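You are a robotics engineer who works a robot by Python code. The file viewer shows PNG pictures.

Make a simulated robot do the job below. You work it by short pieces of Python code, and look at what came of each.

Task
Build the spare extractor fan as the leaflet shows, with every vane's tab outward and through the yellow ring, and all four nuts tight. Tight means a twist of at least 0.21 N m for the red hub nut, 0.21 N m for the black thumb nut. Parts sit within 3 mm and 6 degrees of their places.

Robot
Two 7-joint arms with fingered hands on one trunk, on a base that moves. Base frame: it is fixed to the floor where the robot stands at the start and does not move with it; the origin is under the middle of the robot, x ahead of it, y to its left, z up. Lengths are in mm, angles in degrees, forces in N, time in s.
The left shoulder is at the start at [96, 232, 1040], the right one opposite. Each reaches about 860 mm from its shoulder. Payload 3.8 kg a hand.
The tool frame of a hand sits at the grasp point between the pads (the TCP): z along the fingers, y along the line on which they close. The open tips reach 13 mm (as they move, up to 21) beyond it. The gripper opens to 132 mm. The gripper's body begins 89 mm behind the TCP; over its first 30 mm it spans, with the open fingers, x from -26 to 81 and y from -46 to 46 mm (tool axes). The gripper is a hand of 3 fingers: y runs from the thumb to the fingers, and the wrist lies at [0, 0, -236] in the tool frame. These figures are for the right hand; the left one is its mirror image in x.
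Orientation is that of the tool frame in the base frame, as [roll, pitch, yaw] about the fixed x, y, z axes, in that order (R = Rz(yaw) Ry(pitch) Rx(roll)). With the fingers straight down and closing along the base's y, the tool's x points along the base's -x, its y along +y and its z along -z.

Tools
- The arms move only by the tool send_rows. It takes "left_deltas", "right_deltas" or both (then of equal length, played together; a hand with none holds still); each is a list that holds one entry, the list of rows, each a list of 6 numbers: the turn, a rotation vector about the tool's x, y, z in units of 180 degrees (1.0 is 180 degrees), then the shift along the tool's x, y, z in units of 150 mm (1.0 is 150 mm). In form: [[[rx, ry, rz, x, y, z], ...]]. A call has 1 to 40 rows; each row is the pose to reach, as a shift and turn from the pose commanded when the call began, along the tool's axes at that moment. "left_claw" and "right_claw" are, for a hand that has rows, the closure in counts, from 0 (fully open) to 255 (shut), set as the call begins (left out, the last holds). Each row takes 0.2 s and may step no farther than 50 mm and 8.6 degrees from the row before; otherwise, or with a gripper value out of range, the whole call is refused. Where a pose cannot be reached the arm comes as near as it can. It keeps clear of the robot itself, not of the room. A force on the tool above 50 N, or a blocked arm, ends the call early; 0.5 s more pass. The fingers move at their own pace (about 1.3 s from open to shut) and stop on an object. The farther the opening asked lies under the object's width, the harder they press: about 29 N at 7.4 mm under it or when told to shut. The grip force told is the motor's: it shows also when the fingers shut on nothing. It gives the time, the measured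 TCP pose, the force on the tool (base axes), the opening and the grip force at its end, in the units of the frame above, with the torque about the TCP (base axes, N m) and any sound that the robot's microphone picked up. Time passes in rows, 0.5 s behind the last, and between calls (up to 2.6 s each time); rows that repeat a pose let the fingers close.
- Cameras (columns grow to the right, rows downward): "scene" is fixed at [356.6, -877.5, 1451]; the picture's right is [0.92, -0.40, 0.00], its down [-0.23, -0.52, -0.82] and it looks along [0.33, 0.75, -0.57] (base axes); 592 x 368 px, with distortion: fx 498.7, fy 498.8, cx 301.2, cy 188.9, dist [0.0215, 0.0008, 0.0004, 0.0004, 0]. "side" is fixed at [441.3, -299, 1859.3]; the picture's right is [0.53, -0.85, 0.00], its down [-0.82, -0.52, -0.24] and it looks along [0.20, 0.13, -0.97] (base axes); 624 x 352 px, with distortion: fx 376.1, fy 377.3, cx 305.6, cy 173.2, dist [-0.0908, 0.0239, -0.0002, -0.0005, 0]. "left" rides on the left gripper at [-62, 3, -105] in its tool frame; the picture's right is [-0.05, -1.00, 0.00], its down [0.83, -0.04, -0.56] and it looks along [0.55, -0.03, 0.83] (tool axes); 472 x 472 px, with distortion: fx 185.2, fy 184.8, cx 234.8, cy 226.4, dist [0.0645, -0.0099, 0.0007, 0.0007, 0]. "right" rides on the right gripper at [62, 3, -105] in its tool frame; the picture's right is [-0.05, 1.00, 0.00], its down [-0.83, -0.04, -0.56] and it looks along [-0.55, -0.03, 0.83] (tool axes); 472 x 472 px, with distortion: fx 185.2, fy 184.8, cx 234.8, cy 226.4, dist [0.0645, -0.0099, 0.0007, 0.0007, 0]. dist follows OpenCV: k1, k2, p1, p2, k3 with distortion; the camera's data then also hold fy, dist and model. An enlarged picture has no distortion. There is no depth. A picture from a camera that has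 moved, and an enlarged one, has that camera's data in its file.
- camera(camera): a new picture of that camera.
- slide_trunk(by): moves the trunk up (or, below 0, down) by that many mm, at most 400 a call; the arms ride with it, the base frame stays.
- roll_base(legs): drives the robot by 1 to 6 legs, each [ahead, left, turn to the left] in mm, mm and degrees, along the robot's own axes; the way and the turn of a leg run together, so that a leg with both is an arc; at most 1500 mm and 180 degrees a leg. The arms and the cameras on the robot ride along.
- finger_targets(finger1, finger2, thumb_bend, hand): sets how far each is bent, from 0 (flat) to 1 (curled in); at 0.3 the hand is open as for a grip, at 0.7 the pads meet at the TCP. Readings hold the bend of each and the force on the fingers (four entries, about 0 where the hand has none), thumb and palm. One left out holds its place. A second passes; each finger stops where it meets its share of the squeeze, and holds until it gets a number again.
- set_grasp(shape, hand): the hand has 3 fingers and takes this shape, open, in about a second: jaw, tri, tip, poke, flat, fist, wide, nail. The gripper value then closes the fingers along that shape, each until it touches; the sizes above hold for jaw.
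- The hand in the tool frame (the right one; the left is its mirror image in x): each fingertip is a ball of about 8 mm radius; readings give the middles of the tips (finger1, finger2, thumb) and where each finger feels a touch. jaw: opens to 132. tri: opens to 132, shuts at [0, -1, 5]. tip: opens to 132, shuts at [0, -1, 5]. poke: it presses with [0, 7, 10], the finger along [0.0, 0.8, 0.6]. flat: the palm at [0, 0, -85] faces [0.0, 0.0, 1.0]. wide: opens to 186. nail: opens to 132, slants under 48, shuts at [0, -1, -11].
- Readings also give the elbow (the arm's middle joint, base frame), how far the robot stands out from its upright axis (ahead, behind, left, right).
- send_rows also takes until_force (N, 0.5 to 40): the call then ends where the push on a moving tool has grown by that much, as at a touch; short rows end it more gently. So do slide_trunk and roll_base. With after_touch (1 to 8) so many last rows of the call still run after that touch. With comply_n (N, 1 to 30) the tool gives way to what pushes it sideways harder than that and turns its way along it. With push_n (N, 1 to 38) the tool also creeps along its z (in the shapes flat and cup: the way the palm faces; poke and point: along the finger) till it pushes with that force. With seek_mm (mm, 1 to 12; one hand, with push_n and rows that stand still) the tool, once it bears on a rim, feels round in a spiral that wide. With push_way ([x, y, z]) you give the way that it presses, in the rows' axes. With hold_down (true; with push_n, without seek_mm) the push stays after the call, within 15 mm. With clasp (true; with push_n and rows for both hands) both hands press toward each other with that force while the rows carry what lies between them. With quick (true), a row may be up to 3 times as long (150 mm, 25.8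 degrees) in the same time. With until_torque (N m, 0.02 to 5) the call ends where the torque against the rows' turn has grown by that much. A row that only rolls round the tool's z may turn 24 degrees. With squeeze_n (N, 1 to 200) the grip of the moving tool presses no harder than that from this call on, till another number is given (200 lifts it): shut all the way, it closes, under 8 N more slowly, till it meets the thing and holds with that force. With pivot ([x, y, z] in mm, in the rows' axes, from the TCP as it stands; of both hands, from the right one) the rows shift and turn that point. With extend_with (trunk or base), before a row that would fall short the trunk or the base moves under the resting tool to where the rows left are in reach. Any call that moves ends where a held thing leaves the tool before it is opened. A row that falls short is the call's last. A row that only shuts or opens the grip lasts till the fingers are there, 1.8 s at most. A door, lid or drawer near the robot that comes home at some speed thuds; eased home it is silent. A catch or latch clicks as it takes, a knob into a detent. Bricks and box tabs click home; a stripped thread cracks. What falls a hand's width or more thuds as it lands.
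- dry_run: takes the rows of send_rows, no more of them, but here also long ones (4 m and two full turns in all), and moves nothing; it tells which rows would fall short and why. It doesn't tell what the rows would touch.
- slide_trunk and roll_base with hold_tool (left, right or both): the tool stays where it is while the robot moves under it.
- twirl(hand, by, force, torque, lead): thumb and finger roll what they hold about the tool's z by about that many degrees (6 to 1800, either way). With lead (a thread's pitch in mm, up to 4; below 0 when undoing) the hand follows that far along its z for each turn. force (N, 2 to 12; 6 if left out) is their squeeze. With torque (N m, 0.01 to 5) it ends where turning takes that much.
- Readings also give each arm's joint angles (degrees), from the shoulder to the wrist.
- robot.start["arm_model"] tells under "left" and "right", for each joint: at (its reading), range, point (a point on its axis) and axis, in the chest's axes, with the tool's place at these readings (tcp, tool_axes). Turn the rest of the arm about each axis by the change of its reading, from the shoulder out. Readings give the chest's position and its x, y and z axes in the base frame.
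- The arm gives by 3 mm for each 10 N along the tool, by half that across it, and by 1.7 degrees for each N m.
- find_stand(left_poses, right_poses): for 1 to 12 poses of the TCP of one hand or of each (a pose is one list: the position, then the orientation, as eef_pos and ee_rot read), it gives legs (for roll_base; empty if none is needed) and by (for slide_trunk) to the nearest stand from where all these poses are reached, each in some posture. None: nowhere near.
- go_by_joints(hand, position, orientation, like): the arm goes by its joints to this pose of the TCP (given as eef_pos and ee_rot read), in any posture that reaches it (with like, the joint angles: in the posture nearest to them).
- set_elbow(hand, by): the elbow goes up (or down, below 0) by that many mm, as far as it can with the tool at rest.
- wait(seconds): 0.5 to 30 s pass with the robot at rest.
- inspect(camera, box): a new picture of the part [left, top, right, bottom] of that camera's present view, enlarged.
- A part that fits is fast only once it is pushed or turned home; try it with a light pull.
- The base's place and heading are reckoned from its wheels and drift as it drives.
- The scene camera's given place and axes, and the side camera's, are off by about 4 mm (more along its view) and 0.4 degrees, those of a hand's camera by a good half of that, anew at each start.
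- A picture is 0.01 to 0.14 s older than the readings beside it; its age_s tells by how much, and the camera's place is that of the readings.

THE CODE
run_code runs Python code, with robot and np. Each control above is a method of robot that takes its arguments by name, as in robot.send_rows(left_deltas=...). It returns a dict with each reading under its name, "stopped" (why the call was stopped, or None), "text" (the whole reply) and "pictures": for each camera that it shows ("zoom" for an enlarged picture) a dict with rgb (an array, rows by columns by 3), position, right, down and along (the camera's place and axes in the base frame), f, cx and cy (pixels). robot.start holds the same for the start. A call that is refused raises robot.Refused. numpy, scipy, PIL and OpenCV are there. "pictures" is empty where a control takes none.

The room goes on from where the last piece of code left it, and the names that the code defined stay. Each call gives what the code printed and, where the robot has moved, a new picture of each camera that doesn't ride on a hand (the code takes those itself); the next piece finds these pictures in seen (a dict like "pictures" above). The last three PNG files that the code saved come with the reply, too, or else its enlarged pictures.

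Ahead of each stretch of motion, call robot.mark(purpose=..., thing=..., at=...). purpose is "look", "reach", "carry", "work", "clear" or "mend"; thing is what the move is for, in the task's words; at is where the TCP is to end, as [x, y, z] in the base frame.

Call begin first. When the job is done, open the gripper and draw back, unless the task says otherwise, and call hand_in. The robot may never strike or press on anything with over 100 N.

Request:
begin()

```text
The code runs in /workdir/runs/start0.
clock: 0.0
left_eef_pos: [507.0, 16.1, 1107.4]
left_ee_rot: [180.0, 0.0, -179.9]
left_wrist_force: [-0.4, 0.0, -0.2]
left_torque: [0.0, -0.05, 0.02]
left_opening: 131.8
left_finger_force: 0.0
left_shape: jaw
left_bend: [0.3, 0.3, 0.3]
left_finger forces: [0.0, 0.1, 0.1, 0.0, 0.1, 0.0]
left_fingertips: [[-12.8, 74.0, 5.4], [12.1, 74.4, 5.3], [0.5, -75.5, 4.1]]
left_joint angles: [148.6, 39.7, -69.5, 65.0, -67.3, 115.2, -24.3]
left_elbow: [371.1, 245.5, 1210.4]
right_eef_pos: [310.4, -310.2, 1116.2]
right_ee_rot: [-180.0, 0.0, 179.9]
right_wrist_force: [-0.3, -0.4, -0.2]
right_torque: [0.02, 0.02, 0.01]
right_opening: 132.0
right_finger_force: 0.0
right_shape: jaw
right_bend: [0.3, 0.3, 0.3]
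right_finger forces: [0.0, 0.0, 0.1, 0.0, 0.1, 0.0]
right_fingertips: [[11.8, 73.3, 5.1], [-12.1, 73.6, 4.7], [-0.1, -76.1, 4.6]]
right_joint angles: [51.3, 131.9, 21.5, 107.8, -36.5, 110.3, 133.4]
right_elbow: [102.7, -481.6, 1225.6]
trunk travel left (down, up): [-325.0, 157.0]
robot x, y, heading: [-1.0, -1.8, -0.0]
stands out: [594.0, 283.0, 319.0, 563.0]
chest position: [50.9, 1.4, 1023.9]
chest axes: [[0.8578, 0.0, -0.514], [0.0, 1.0, 0.0], [0.514, 0.0, 0.8578]]
at 0 s; pictures: scene, side
```

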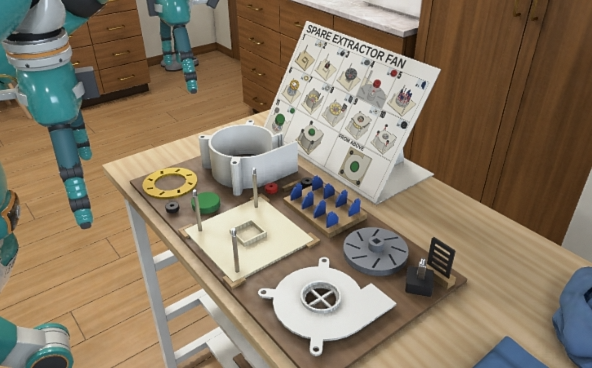

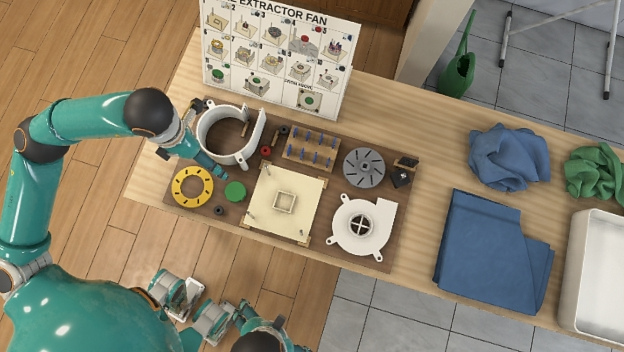

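```python
from PIL import Image
import os
print(robot.start.keys())
def save(p,name):
    Image.fromarray(np.asarray(p['rgb']).astype(np.uint8)).save(name)
r=robot.inspect(camera='scene',box=[262,14,442,204])
print(r['text']); p=r['pictures']['zoom']; print({k:(v if k!='rgb' else v.shape) for k,v in p.items()})
save(p,'a.png')
r=robot.inspect(camera='side',box=[195,0,365,125])
p=r['pictures']['zoom']; save(p,'b.png');print({k:(v if k!='rgb' else v.shape) for k,v in p.items()})
```

```text
dict_keys(['stopped', 'text', 'clock', 'left_eef_pos', 'left_ee_rot', 'left_wrist_force', 'left_torque', 'left_opening', 'left_finger_force', 'left_shape', 'left_bend', 'left_finger forces', 'left_fingertips', 'left_joint angles', 'left_elbow', 'right_eef_pos', 'right_ee_rot', 'right_wrist_force', 'right_torque', 'right_opening', 'right_finger_force', 'right_shape', 'right_bend', 'right_finger forces', 'right_fingertips', 'right_joint angles', 'right_elbow', 'trunk travel left (down, up)', 'robot x, y, heading', 'stands out', 'chest position', 'chest axes', 'pictures', 'arm_model'])
1.97 times; it has an f, cx and cy of its own
{'position': array([ 356.6, -877.5, 1451. ]), 'right': array([ 0.9157, -0.4019,  0.    ]), 'down': array([-0.2285, -0.5205, -0.8227]), 'along': array([ 0.3307,  0.7533, -0.5685]), 'f': 981.7, 'cx': 196.2, 'cy': 343.4, 'age_s': 0.092, 'rgb': (373, 592, 3)}
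{'position': array([ 441.3, -299. , 1859.3]), 'right': array([ 0.5322, -0.8466,  0.    ]), 'down': array([-0.8216, -0.5164, -0.2415]), 'along': array([ 0.2045,  0.1285, -0.9704]), 'f': 1021.0, 'cx': 383.5, 'cy': 480.9, 'age_s': 0.063, 'rgb': (350, 624, 3)}
at 0 s; pictures: a.png, b.png
```

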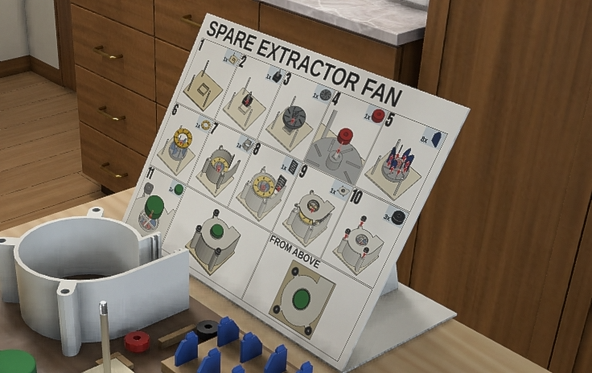

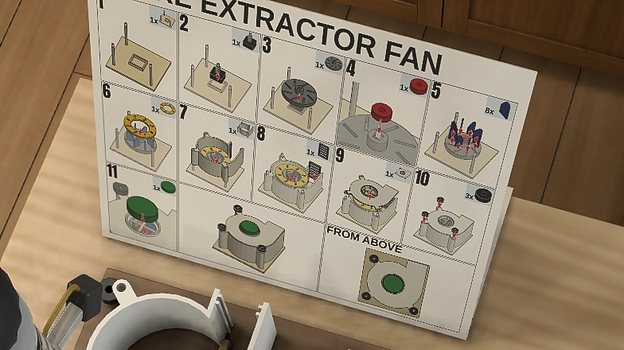

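```python
def zoom(cam,box,name=None,up=1):
    r=robot.inspect(camera=cam,box=[int(b) for b in box])
    p=r['pictures']['zoom']
    if name:
        im=Image.fromarray(np.asarray(p['rgb']).astype(np.uint8))
        if up!=1: im=im.resize((int(im.width*up),int(im.height*up)),Image.LANCZOS)
        im.save(name)
    return p
p=zoom('side',[198,0,290,52],'a.png',2)
p=zoom('side',[270,10,362,62],'b.png',2)
p=zoom('side',[198,35,290,87],'c.png',2)
```

```text
at 0 s; pictures: a.png, b.png, c.png
```

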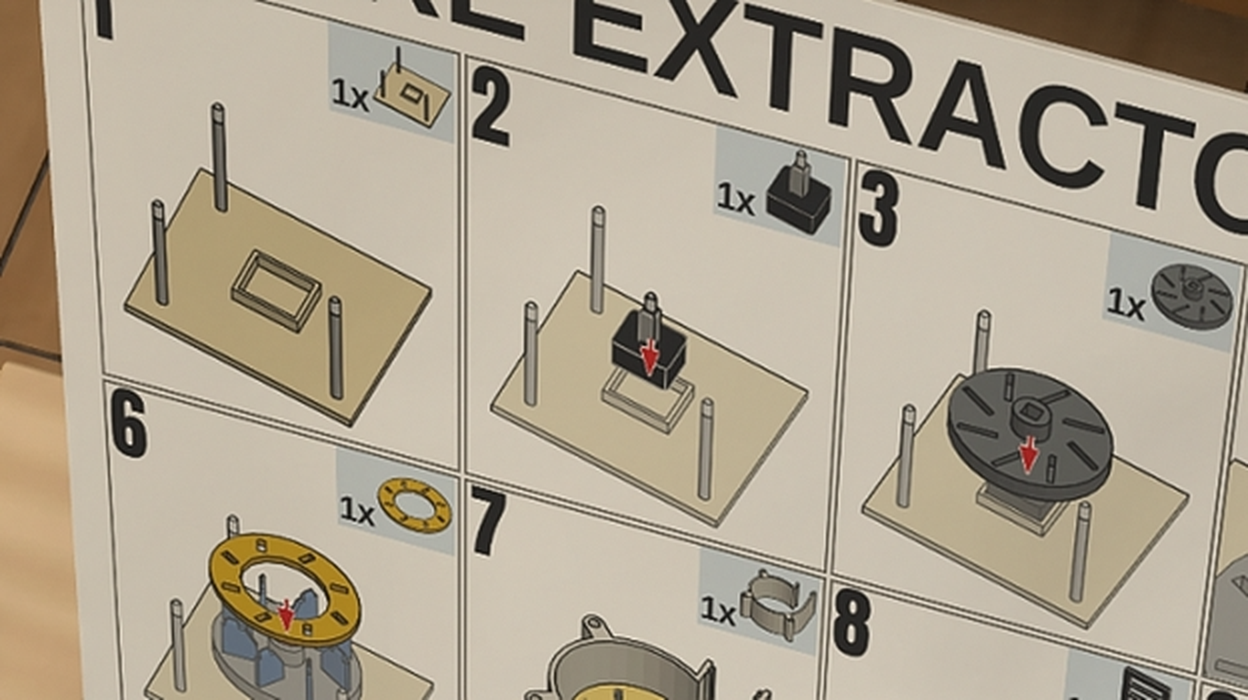

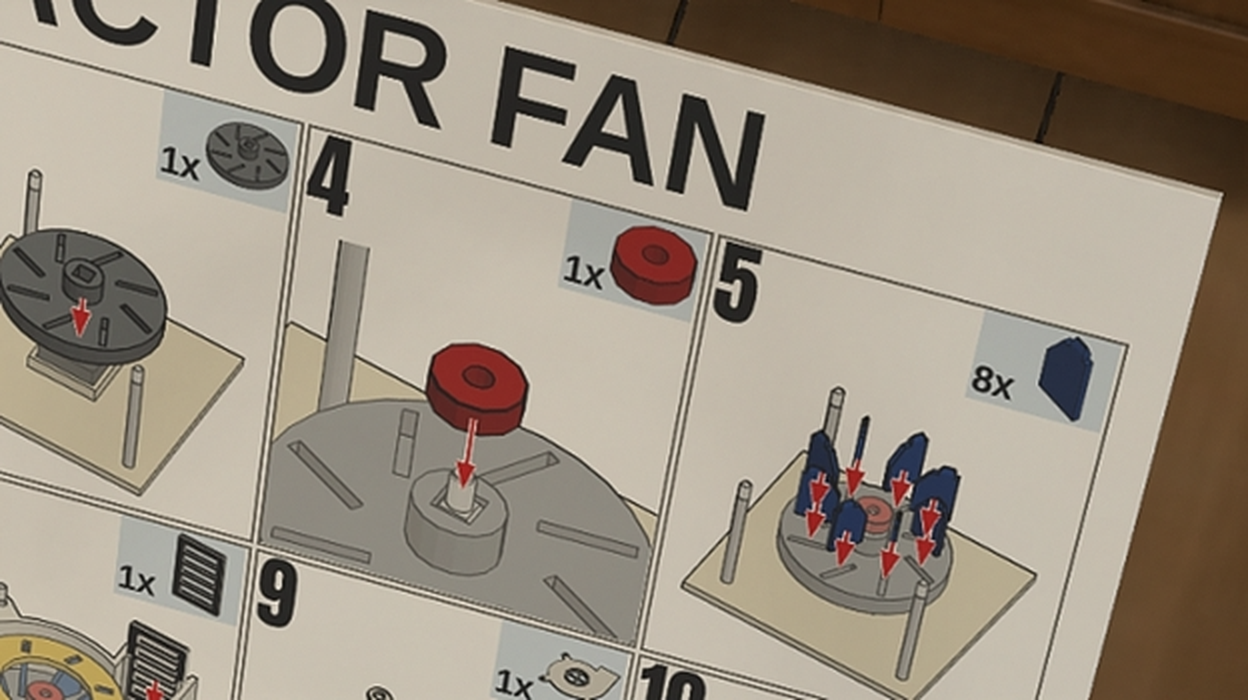

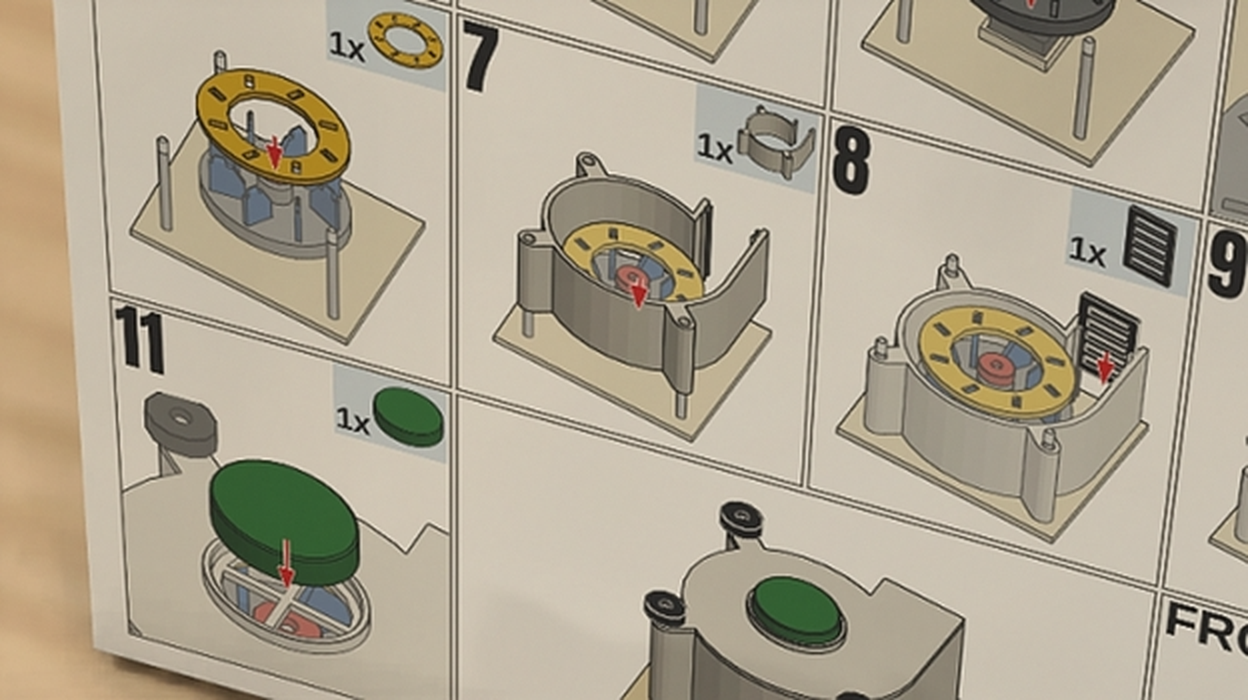

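```python
p=zoom('side',[255,45,347,97],'a.png',2)
p=zoom('side',[245,70,345,122],'b.png',2)
p=zoom('side',[198,55,290,107],'c.png',2)
```

```text
at 0 s; pictures: a.png, b.png, c.png
```

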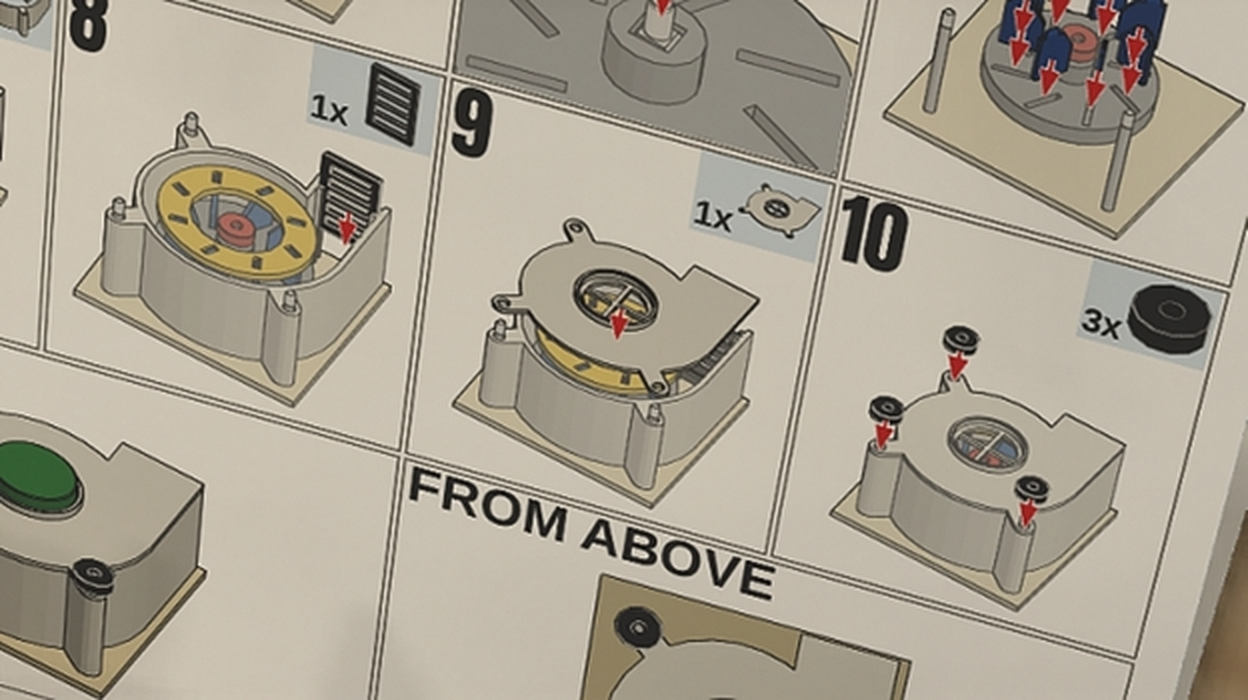

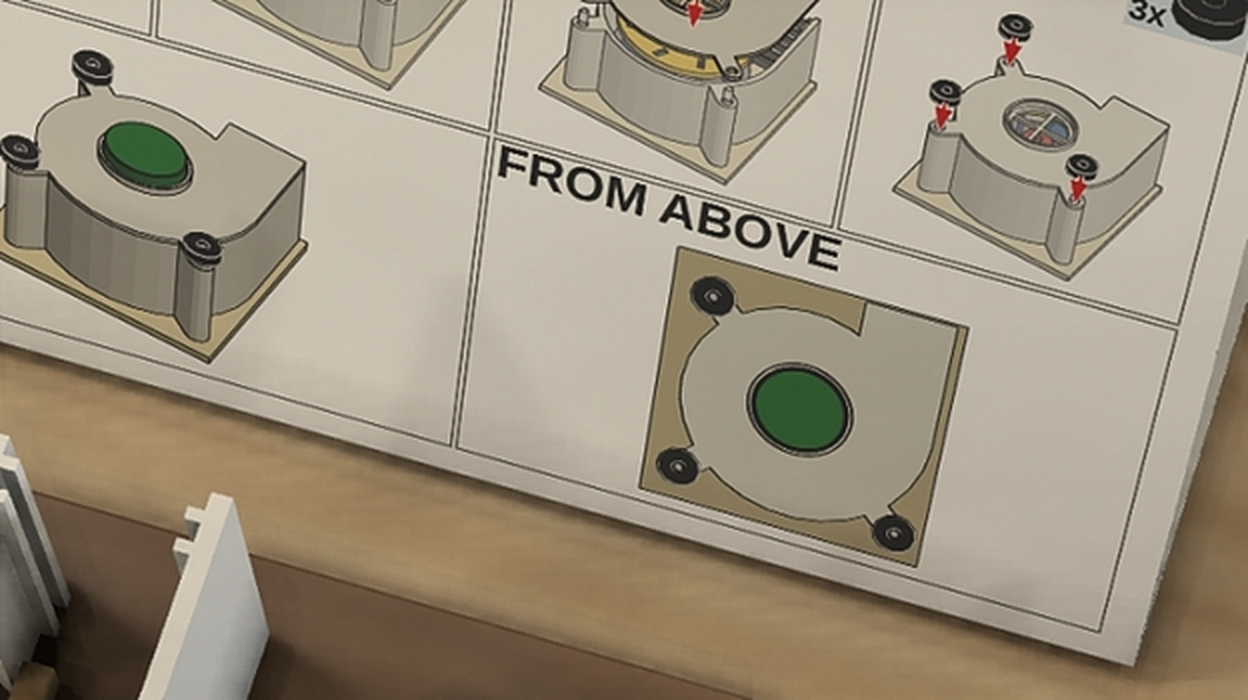

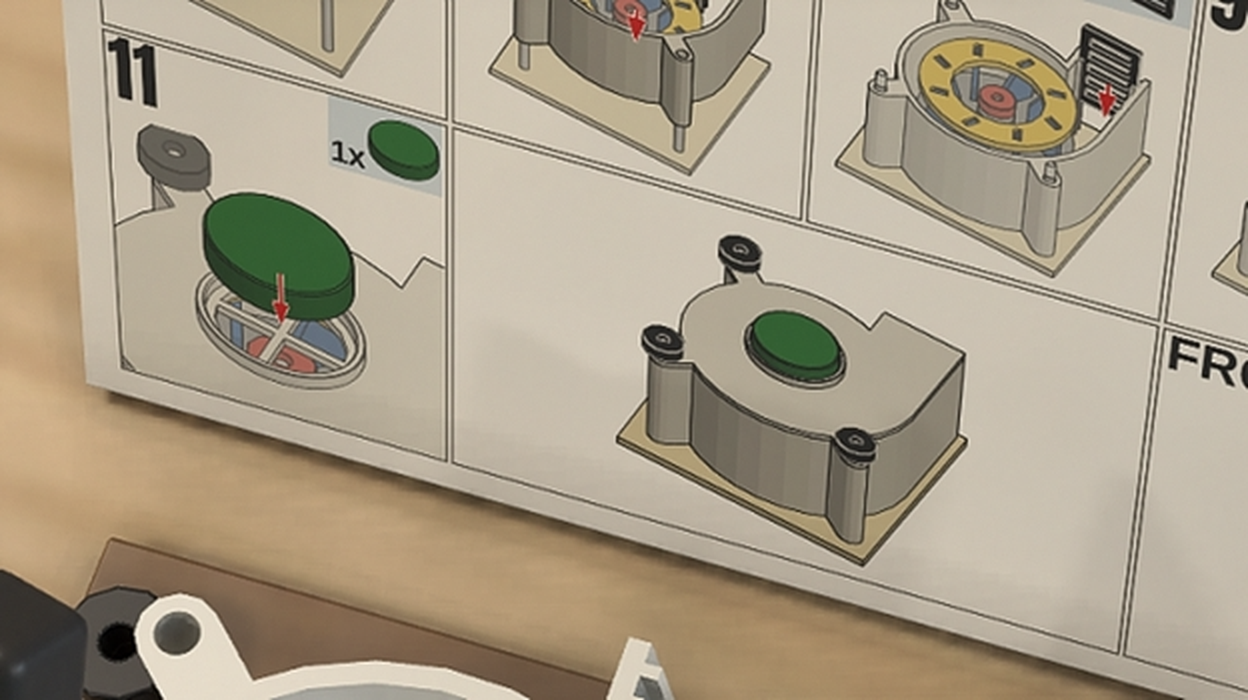

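```python
p=zoom('side',[150,90,430,280],'a.png',2)
p=zoom('scene',[120,115,480,368],'b.png',2)
```

```text
at 0 s; pictures: a.png, b.png
```

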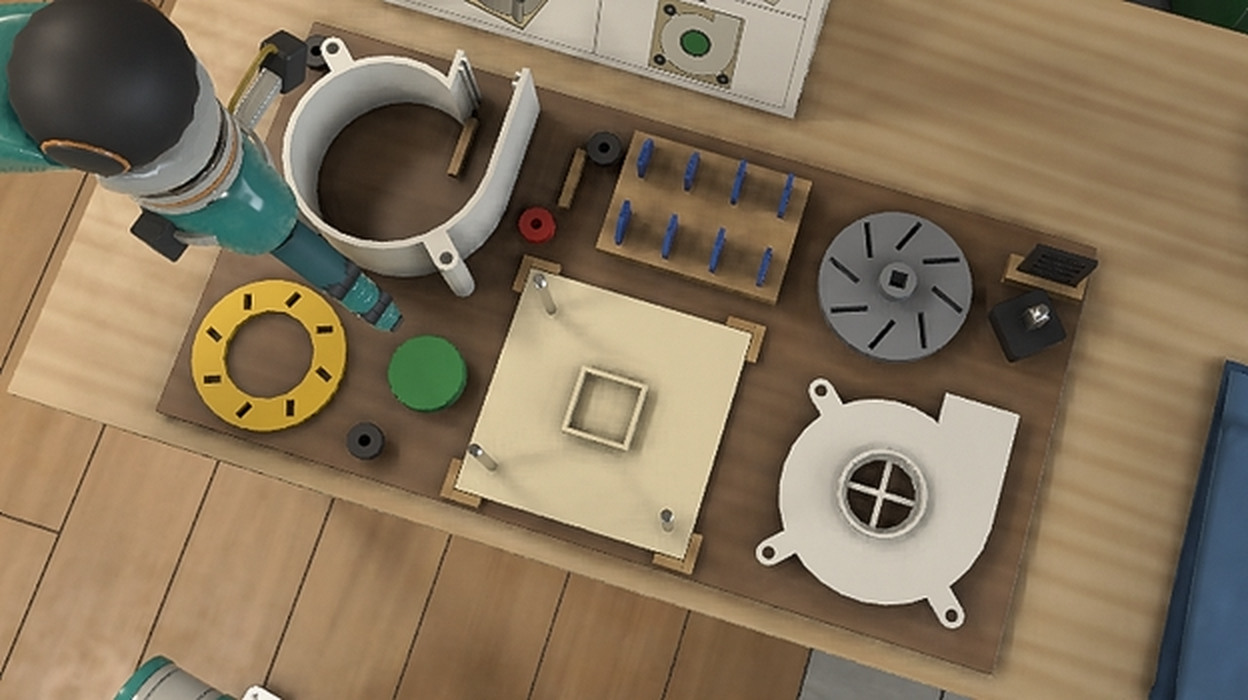

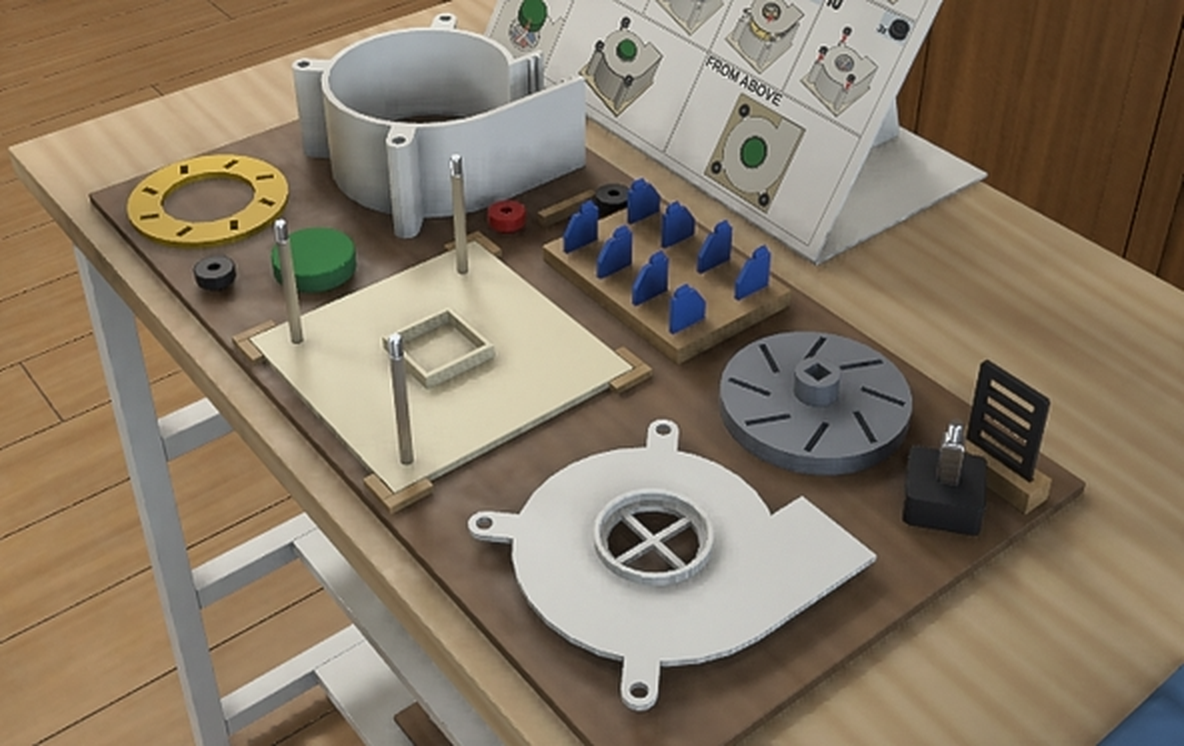

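```python
Z={}
def zz(key,cam,box,name=None,up=2):
    Z[key]=zoom(cam,box,name,up); Z[key]['up']=up; return Z[key]
def ray(p,u,v):
    d=np.array(p['along'])+np.array(p['right'])*(u-p['cx'])/p['f']+np.array(p['down'])*(v-p['cy'])/p['f']
    return np.array(p['position'],float),d/np.linalg.norm(d)
def rayU(key,u,v):
    p=Z[key]; up=p['up']; return ray(p,(u+0.5)/up-0.5,(v+0.5)/up-0.5)
def tri(*rays):
    A=np.zeros((3,3));b=np.zeros(3)
    for o,d in rays:
        M=np.eye(3)-np.outer(d,d);A+=M;b+=M@o
    x=np.linalg.solve(A,b)
    return x,[round(float(np.linalg.norm(np.cross(x-o,d))),2) for o,d in rays]
def onz(r,z):
    o,d=r; return o+d*(z-o[2])/d[2]
def proj(p,X):
    X=np.asarray(X,float)-p['position']; z=X@np.array(p['along'])
    return np.stack([p['cx']+p['f']*(X@np.array(p['right']))/z,p['cy']+p['f']*(X@np.array(p['down']))/z],-1)
np.set_printoptions(precision=2,suppress=True,linewidth=150)
zz('sb','side',[235,155,335,255],'a.png')
zz('cb','scene',[175,160,325,295],'b.png')
for k in Z: print(k,Z[k]['f'],Z[k]['cx'],Z[k]['cy'],Z[k]['rgb'].shape)
print(robot.start['arm_model'])
```

```text
sb 1312.1 384.2 63.5 (350, 624, 3)
cb 1380.5 437.5 79.9 (373, 592, 3)
{'left': {'at': [148.63, 39.72, -69.52, 65.02, -67.29, 115.16, -24.29], 'range': [[-66.0, 170.0], [-23.0, 147.0], [-147.0, 147.0], [2.0, 144.0], [-164.0, 164.0], [-115.0, 115.0], [-172.0, 172.0]], 'point': [[20.0, 173.9, 0.0], [30.6, 231.7, 36.1], [77.1, 244.6, 120.0], [182.3, 245.9, 321.8], [206.3, 183.1, 395.5], [226.9, 16.3, 508.2], [255.2, 16.3, 461.1]], 'axis': [[0.0, -0.9553, -0.2955], [-0.8538, -0.1538, 0.4973], [-0.4808, -0.133, -0.8667], [0.8696, -0.1984, -0.452], [-0.1017, 0.8241, -0.5573], [0.7814, 0.4129, 0.468], [-0.5141, 0.0007, 0.8577]], 'slides': [False, False, False, False, False, False, False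], 'tcp': [348.4, 16.2, 305.5], 'tool_axes': [[-0.8577, -0.0017, -0.5141], [-0.001, 1.0, -0.0015], [0.5141, -0.0007, -0.8577]]}, 'right': {'at': [51.27, 131.86, 21.55, 107.78, -36.48, 110.33, 133.39], 'range': [[-66.0, 170.0], [-23.0, 147.0], [-147.0, 147.0], [2.0, 144.0], [-164.0, 164.0], [-115.0, 115.0], [-172.0, 172.0]], 'point': [[20.0, -173.9, 0.0], [35.9, -240.7, 7.3], [4.4, -317.2, 57.4], [-59.5, -483.2, 199.4], [-27.2, -440.3, 283.4], [54.9, -310.0, 414.7], [83.2, -310.0, 367.5]], 'axis': [[0.0, -0.9553, 0.2955], [-0.6257, -0.2305, -0.7452], [-0.3256, -0.791, 0.5181], [-0.8891, 0.4425, 0.1168], [0.4057, 0.6439, 0.6487], [-0.5889, 0.7269, -0.3533], [0.5145, 0.0001, -0.8575]], 'slides': [False, False, False, False, False, False, False], 'tcp': [176.5, -310.0, 212.0], 'tool_axes': [[-0.8575, 0.0003, -0.5145], [0.0002, 1.0, 0.0002], [0.5145, 0.0001, -0.8575]]}}
at 0 s; pictures: a.png, b.png
```

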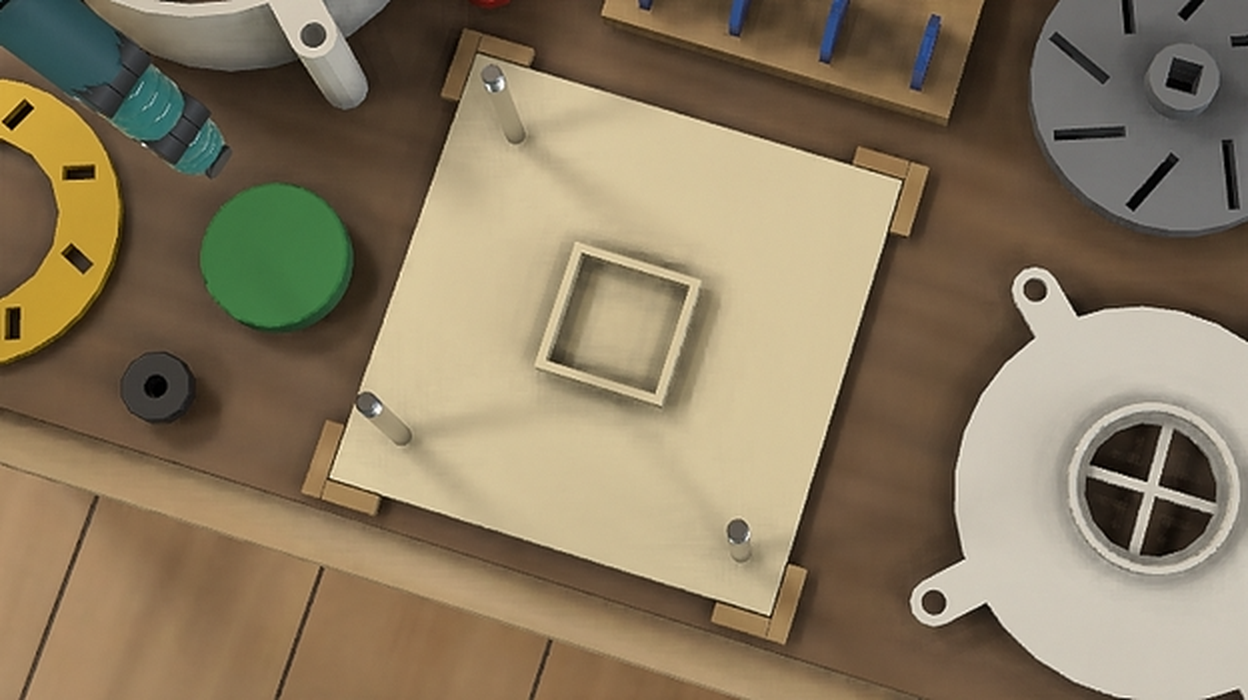

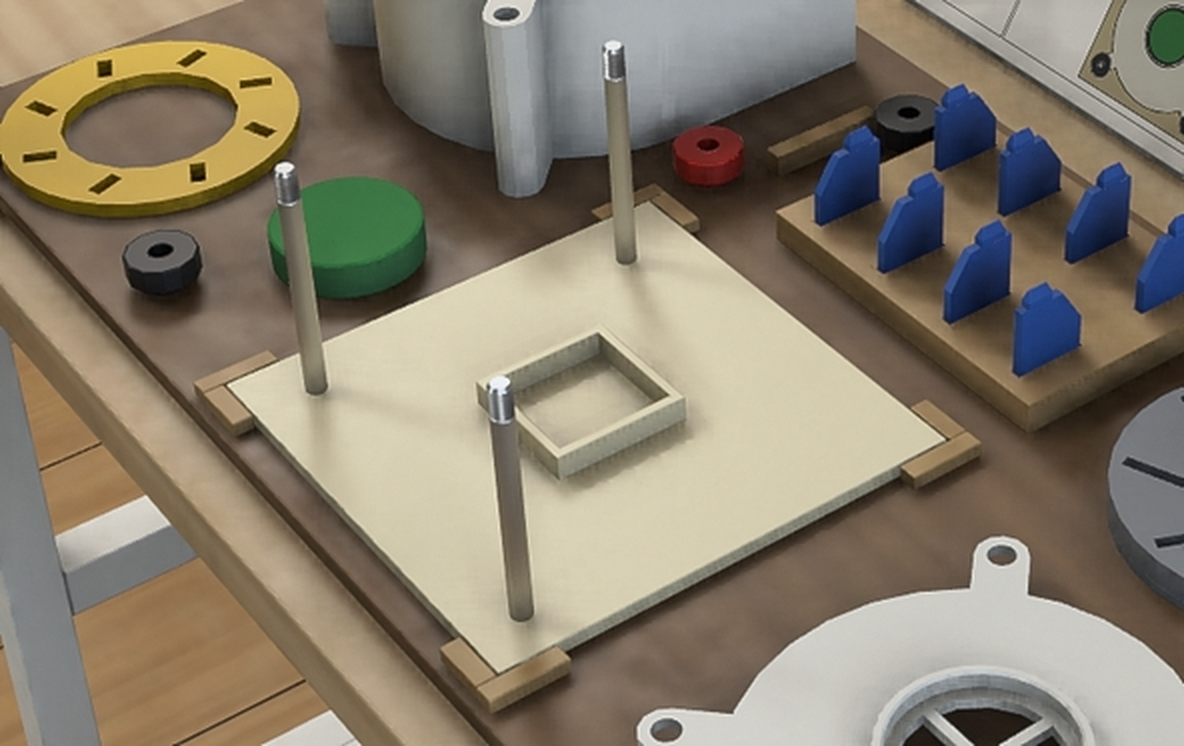

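```python
pairs={'pFL':((478,53),(650,201)),'pFR':((901,181),(947,440)),'pNR':((771,615),(499,673)),'pNL':((330,478),(226,383)),
'At':((492,75),(613,46)),'Bt':((369,403),(285,168)),'Ct':((738,531),(499,383)),
'Ab':((516,136),(626,258)),'Bb':((402,437),(316,388)),'Cb':((741,553),(521,614)),
'sFL':((577,242),(600,325)),'sFR':((701,280),(686,397)),'sNR':((662,405),(559,460)),'sNL':((536,366),(476,382)),
'nutB':((155,386),(160,249)),'green':((276,255),(346,220))}
P={}
for k,(a,b) in pairs.items():
    P[k],e=tri(rayU('sb',*a),rayU('cb',*b)); print(k,P[k],e)
zz('sr','side',[335,140,435,200],'a.png')
zz('cr','scene',[335,215,465,305],'b.png')
```

```text
pFL [623.71 -46.64 831.42] [2.34, 2.34]
pFR [ 669.81 -220.07  830.23] [2.18, 2.18]
pNR [ 495.49 -266.97  832.22] [1.3, 1.3]
pNL [448.99 -93.51 833.61] [1.83, 1.83]
At [602.8  -78.97 926.2 ] [2.29, 2.29]
Bt [ 477.86 -109.07  927.65] [1.83, 1.83]
Ct [ 509.59 -244.66  926.76] [1.76, 1.76]
Ab [602.65 -79.08 832.44] [2.2, 2.2]
Bb [ 477.33 -108.23  833.01] [1.95, 1.95]
Cb [ 509.55 -244.56  832.05] [1.5, 1.5]
sFL [ 577.56 -125.18  841.69] [1.7, 1.7]
sFR [ 591.25 -174.98  841.44] [2.14, 2.14]
sNR [ 541.12 -188.54  841.12] [1.77, 1.77]
sNL [ 527.58 -138.65  842.  ] [1.63, 1.63]
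nutB [442.48 -17.37 842.62] [2.16, 2.16]
green [510.23 -27.79 843.02] [2.09, 2.09]
at 0 s; pictures: a.png, b.png
```

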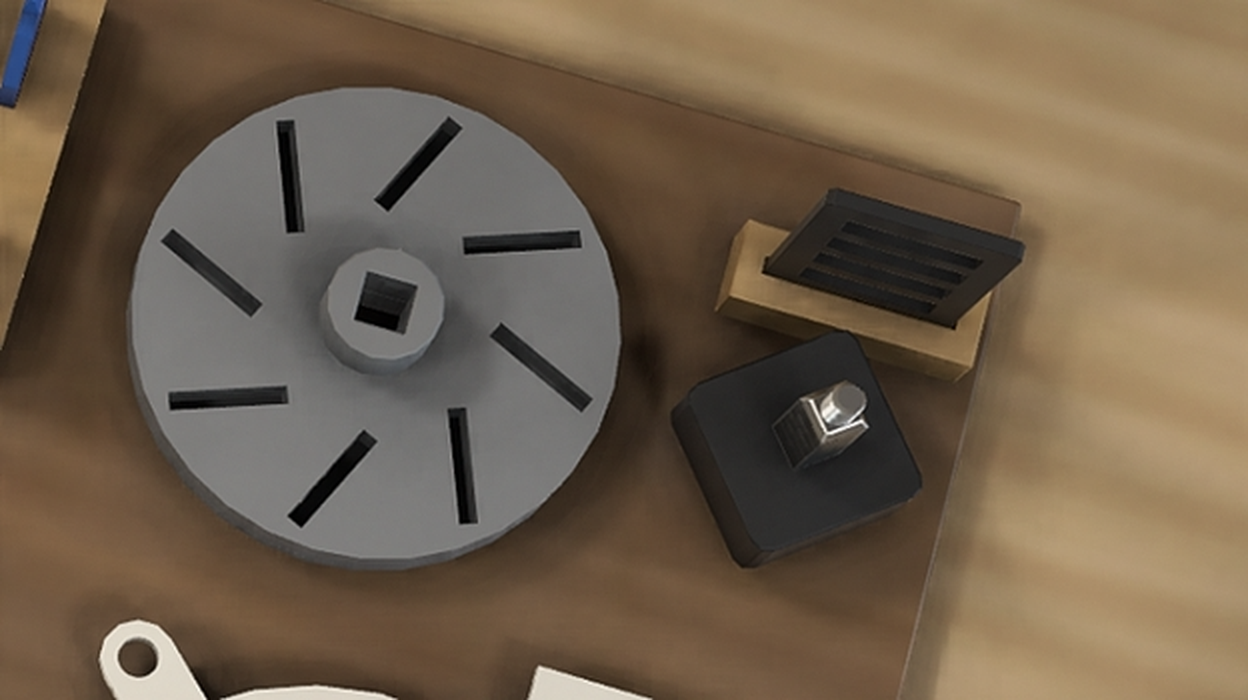

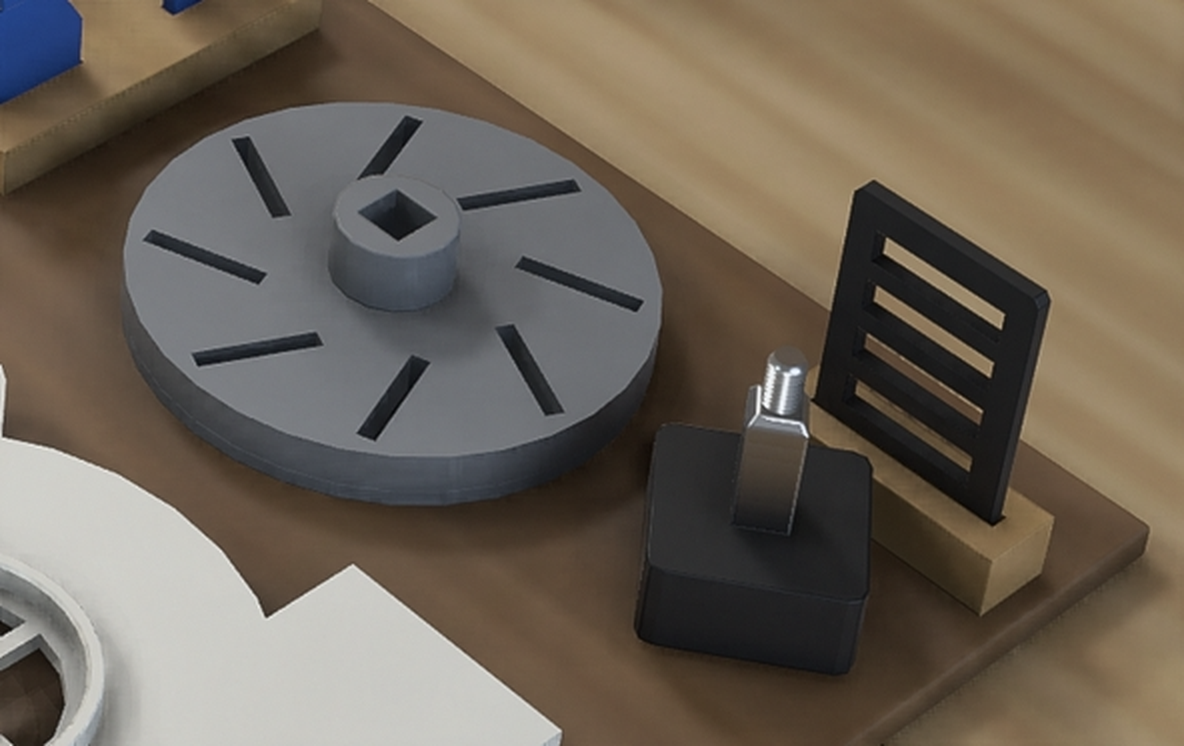

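```python
zz('sv','side',[252,118,352,176],'a.png')
zz('cv','scene',[258,165,378,240],'b.png')
zz('sv2','side',[276,121,344,177],'c.png')
```

```text
at 0 s; pictures: a.png, b.png, c.png
```

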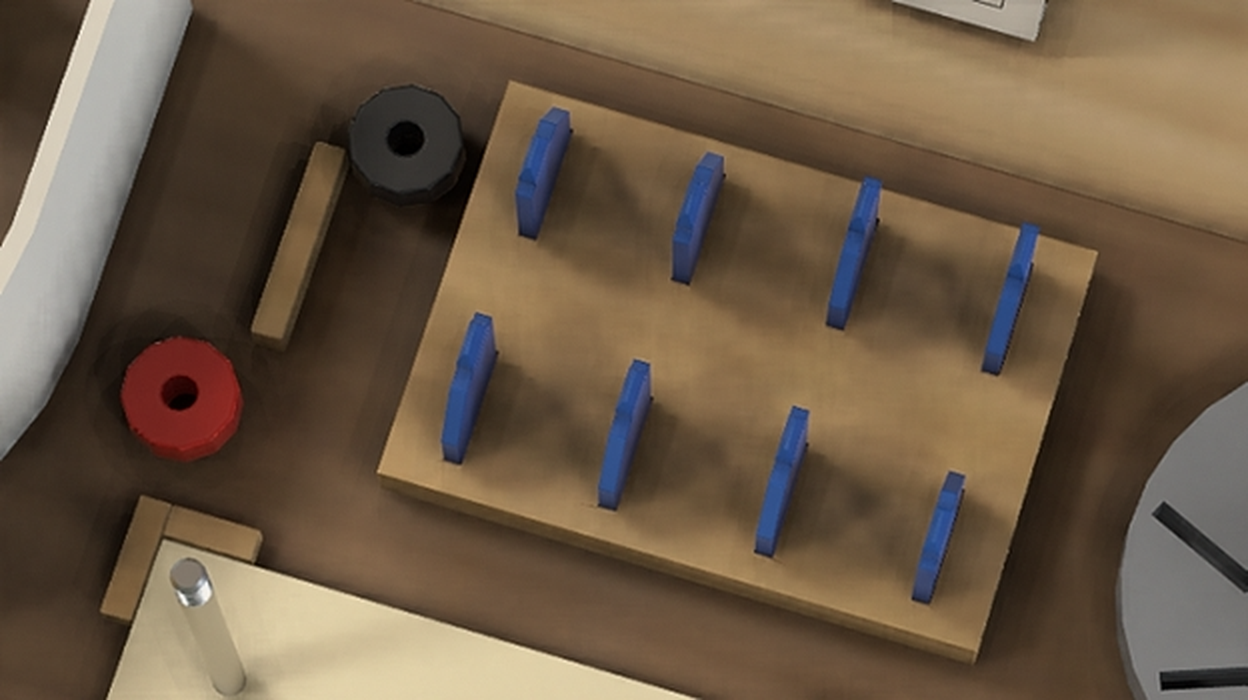

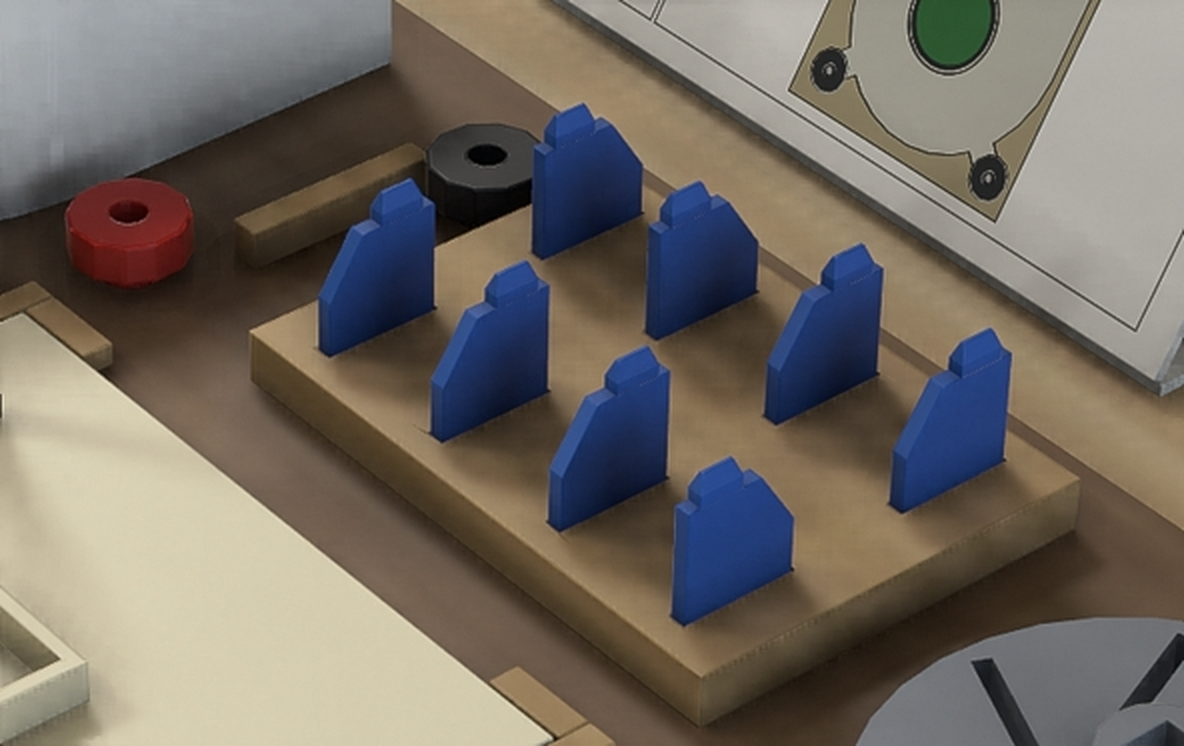

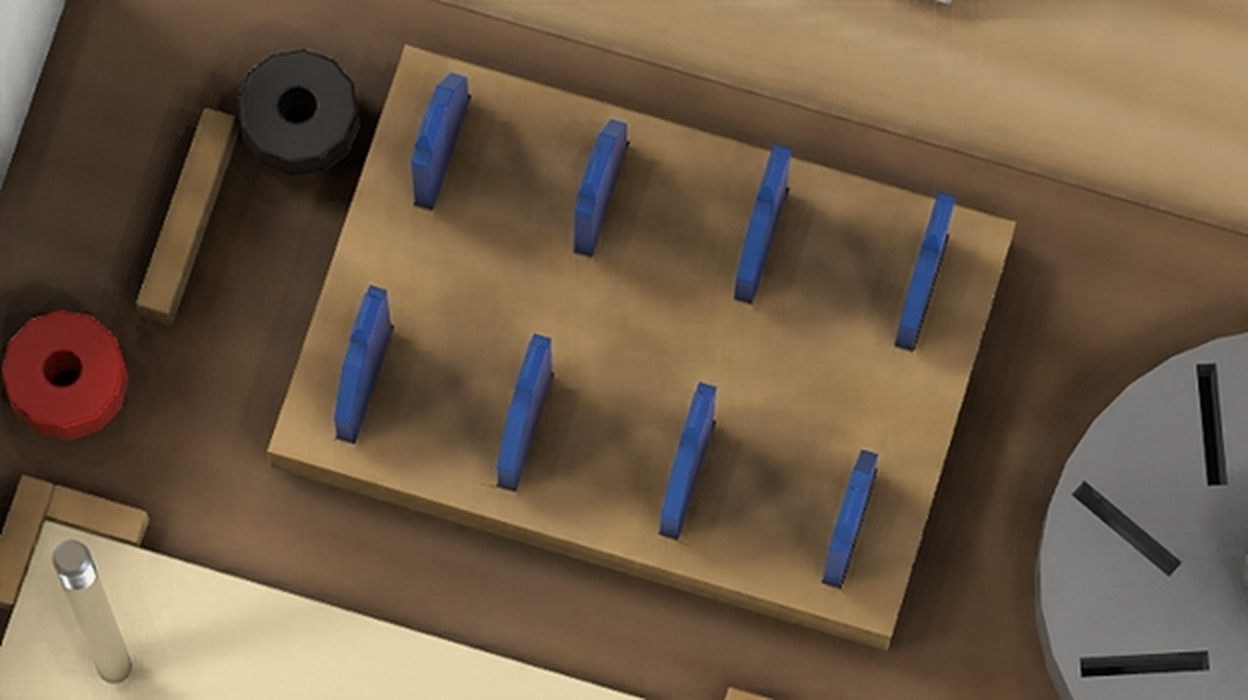

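```python
zz('sh','side',[183,92,283,175],'a.png')
zz('ch','scene',[190,115,310,200],'b.png')
zz('sy','side',[160,158,260,220],'c.png')
```

```text
at 0 s; pictures: a.png, b.png, c.png
```

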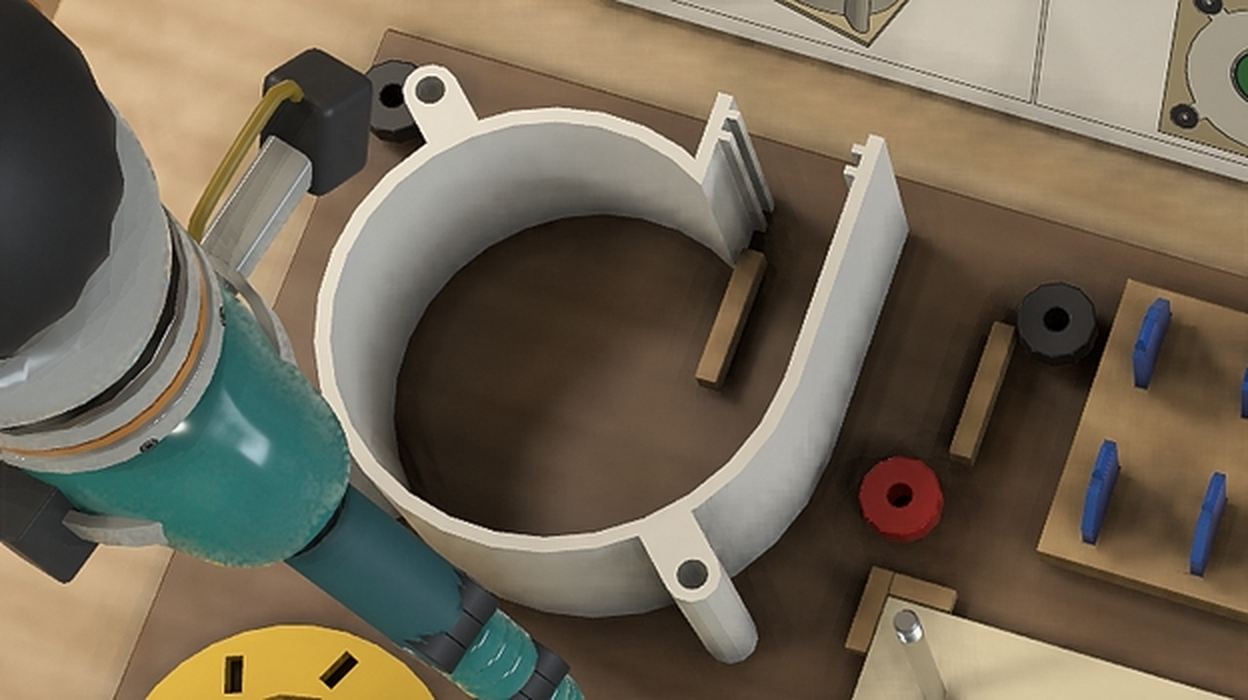

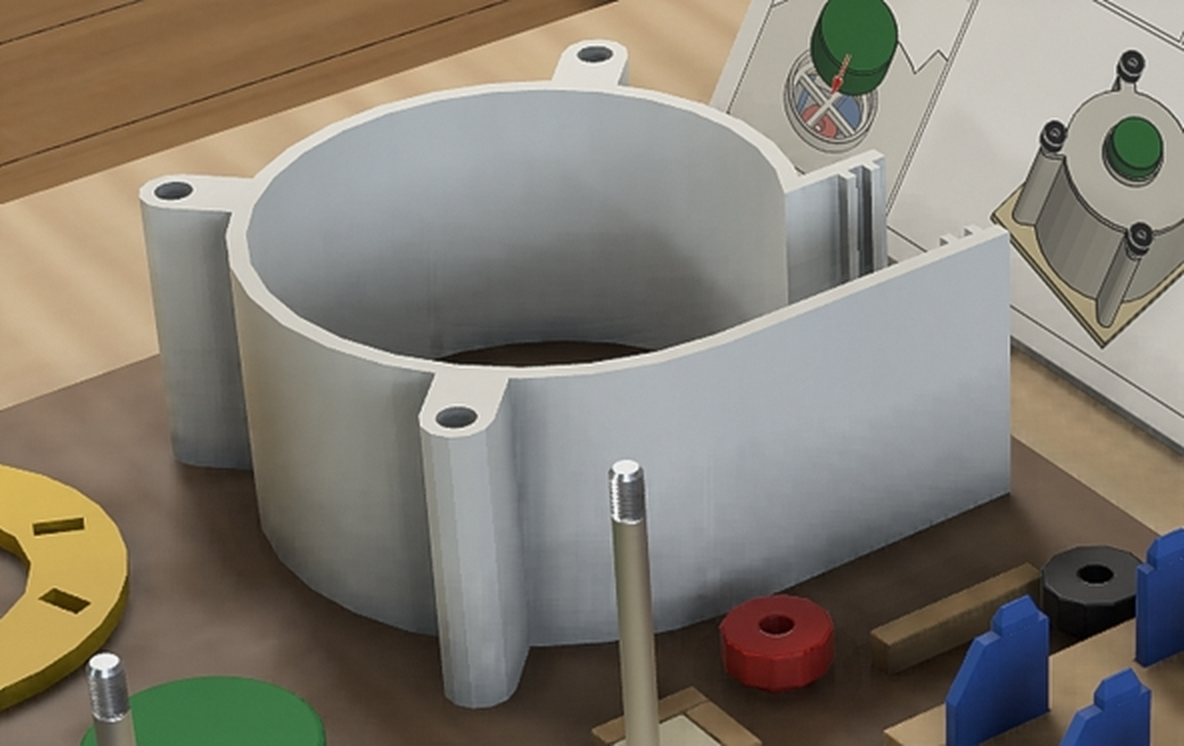

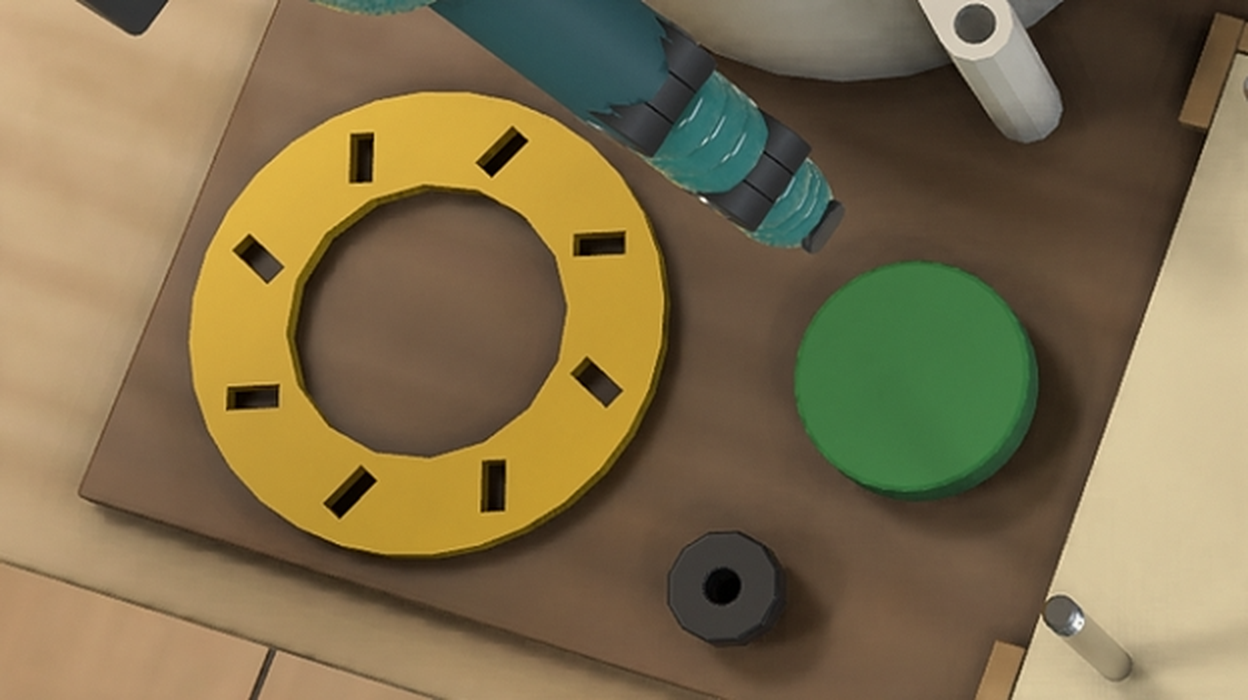

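```python
zz('sc','side',[315,188,410,270],'a.png')
zz('cc','scene',[250,250,405,362],'b.png')
zz('cy','scene',[135,160,230,220],'c.png')
```

```text
at 0 s; pictures: a.png, b.png, c.png
```

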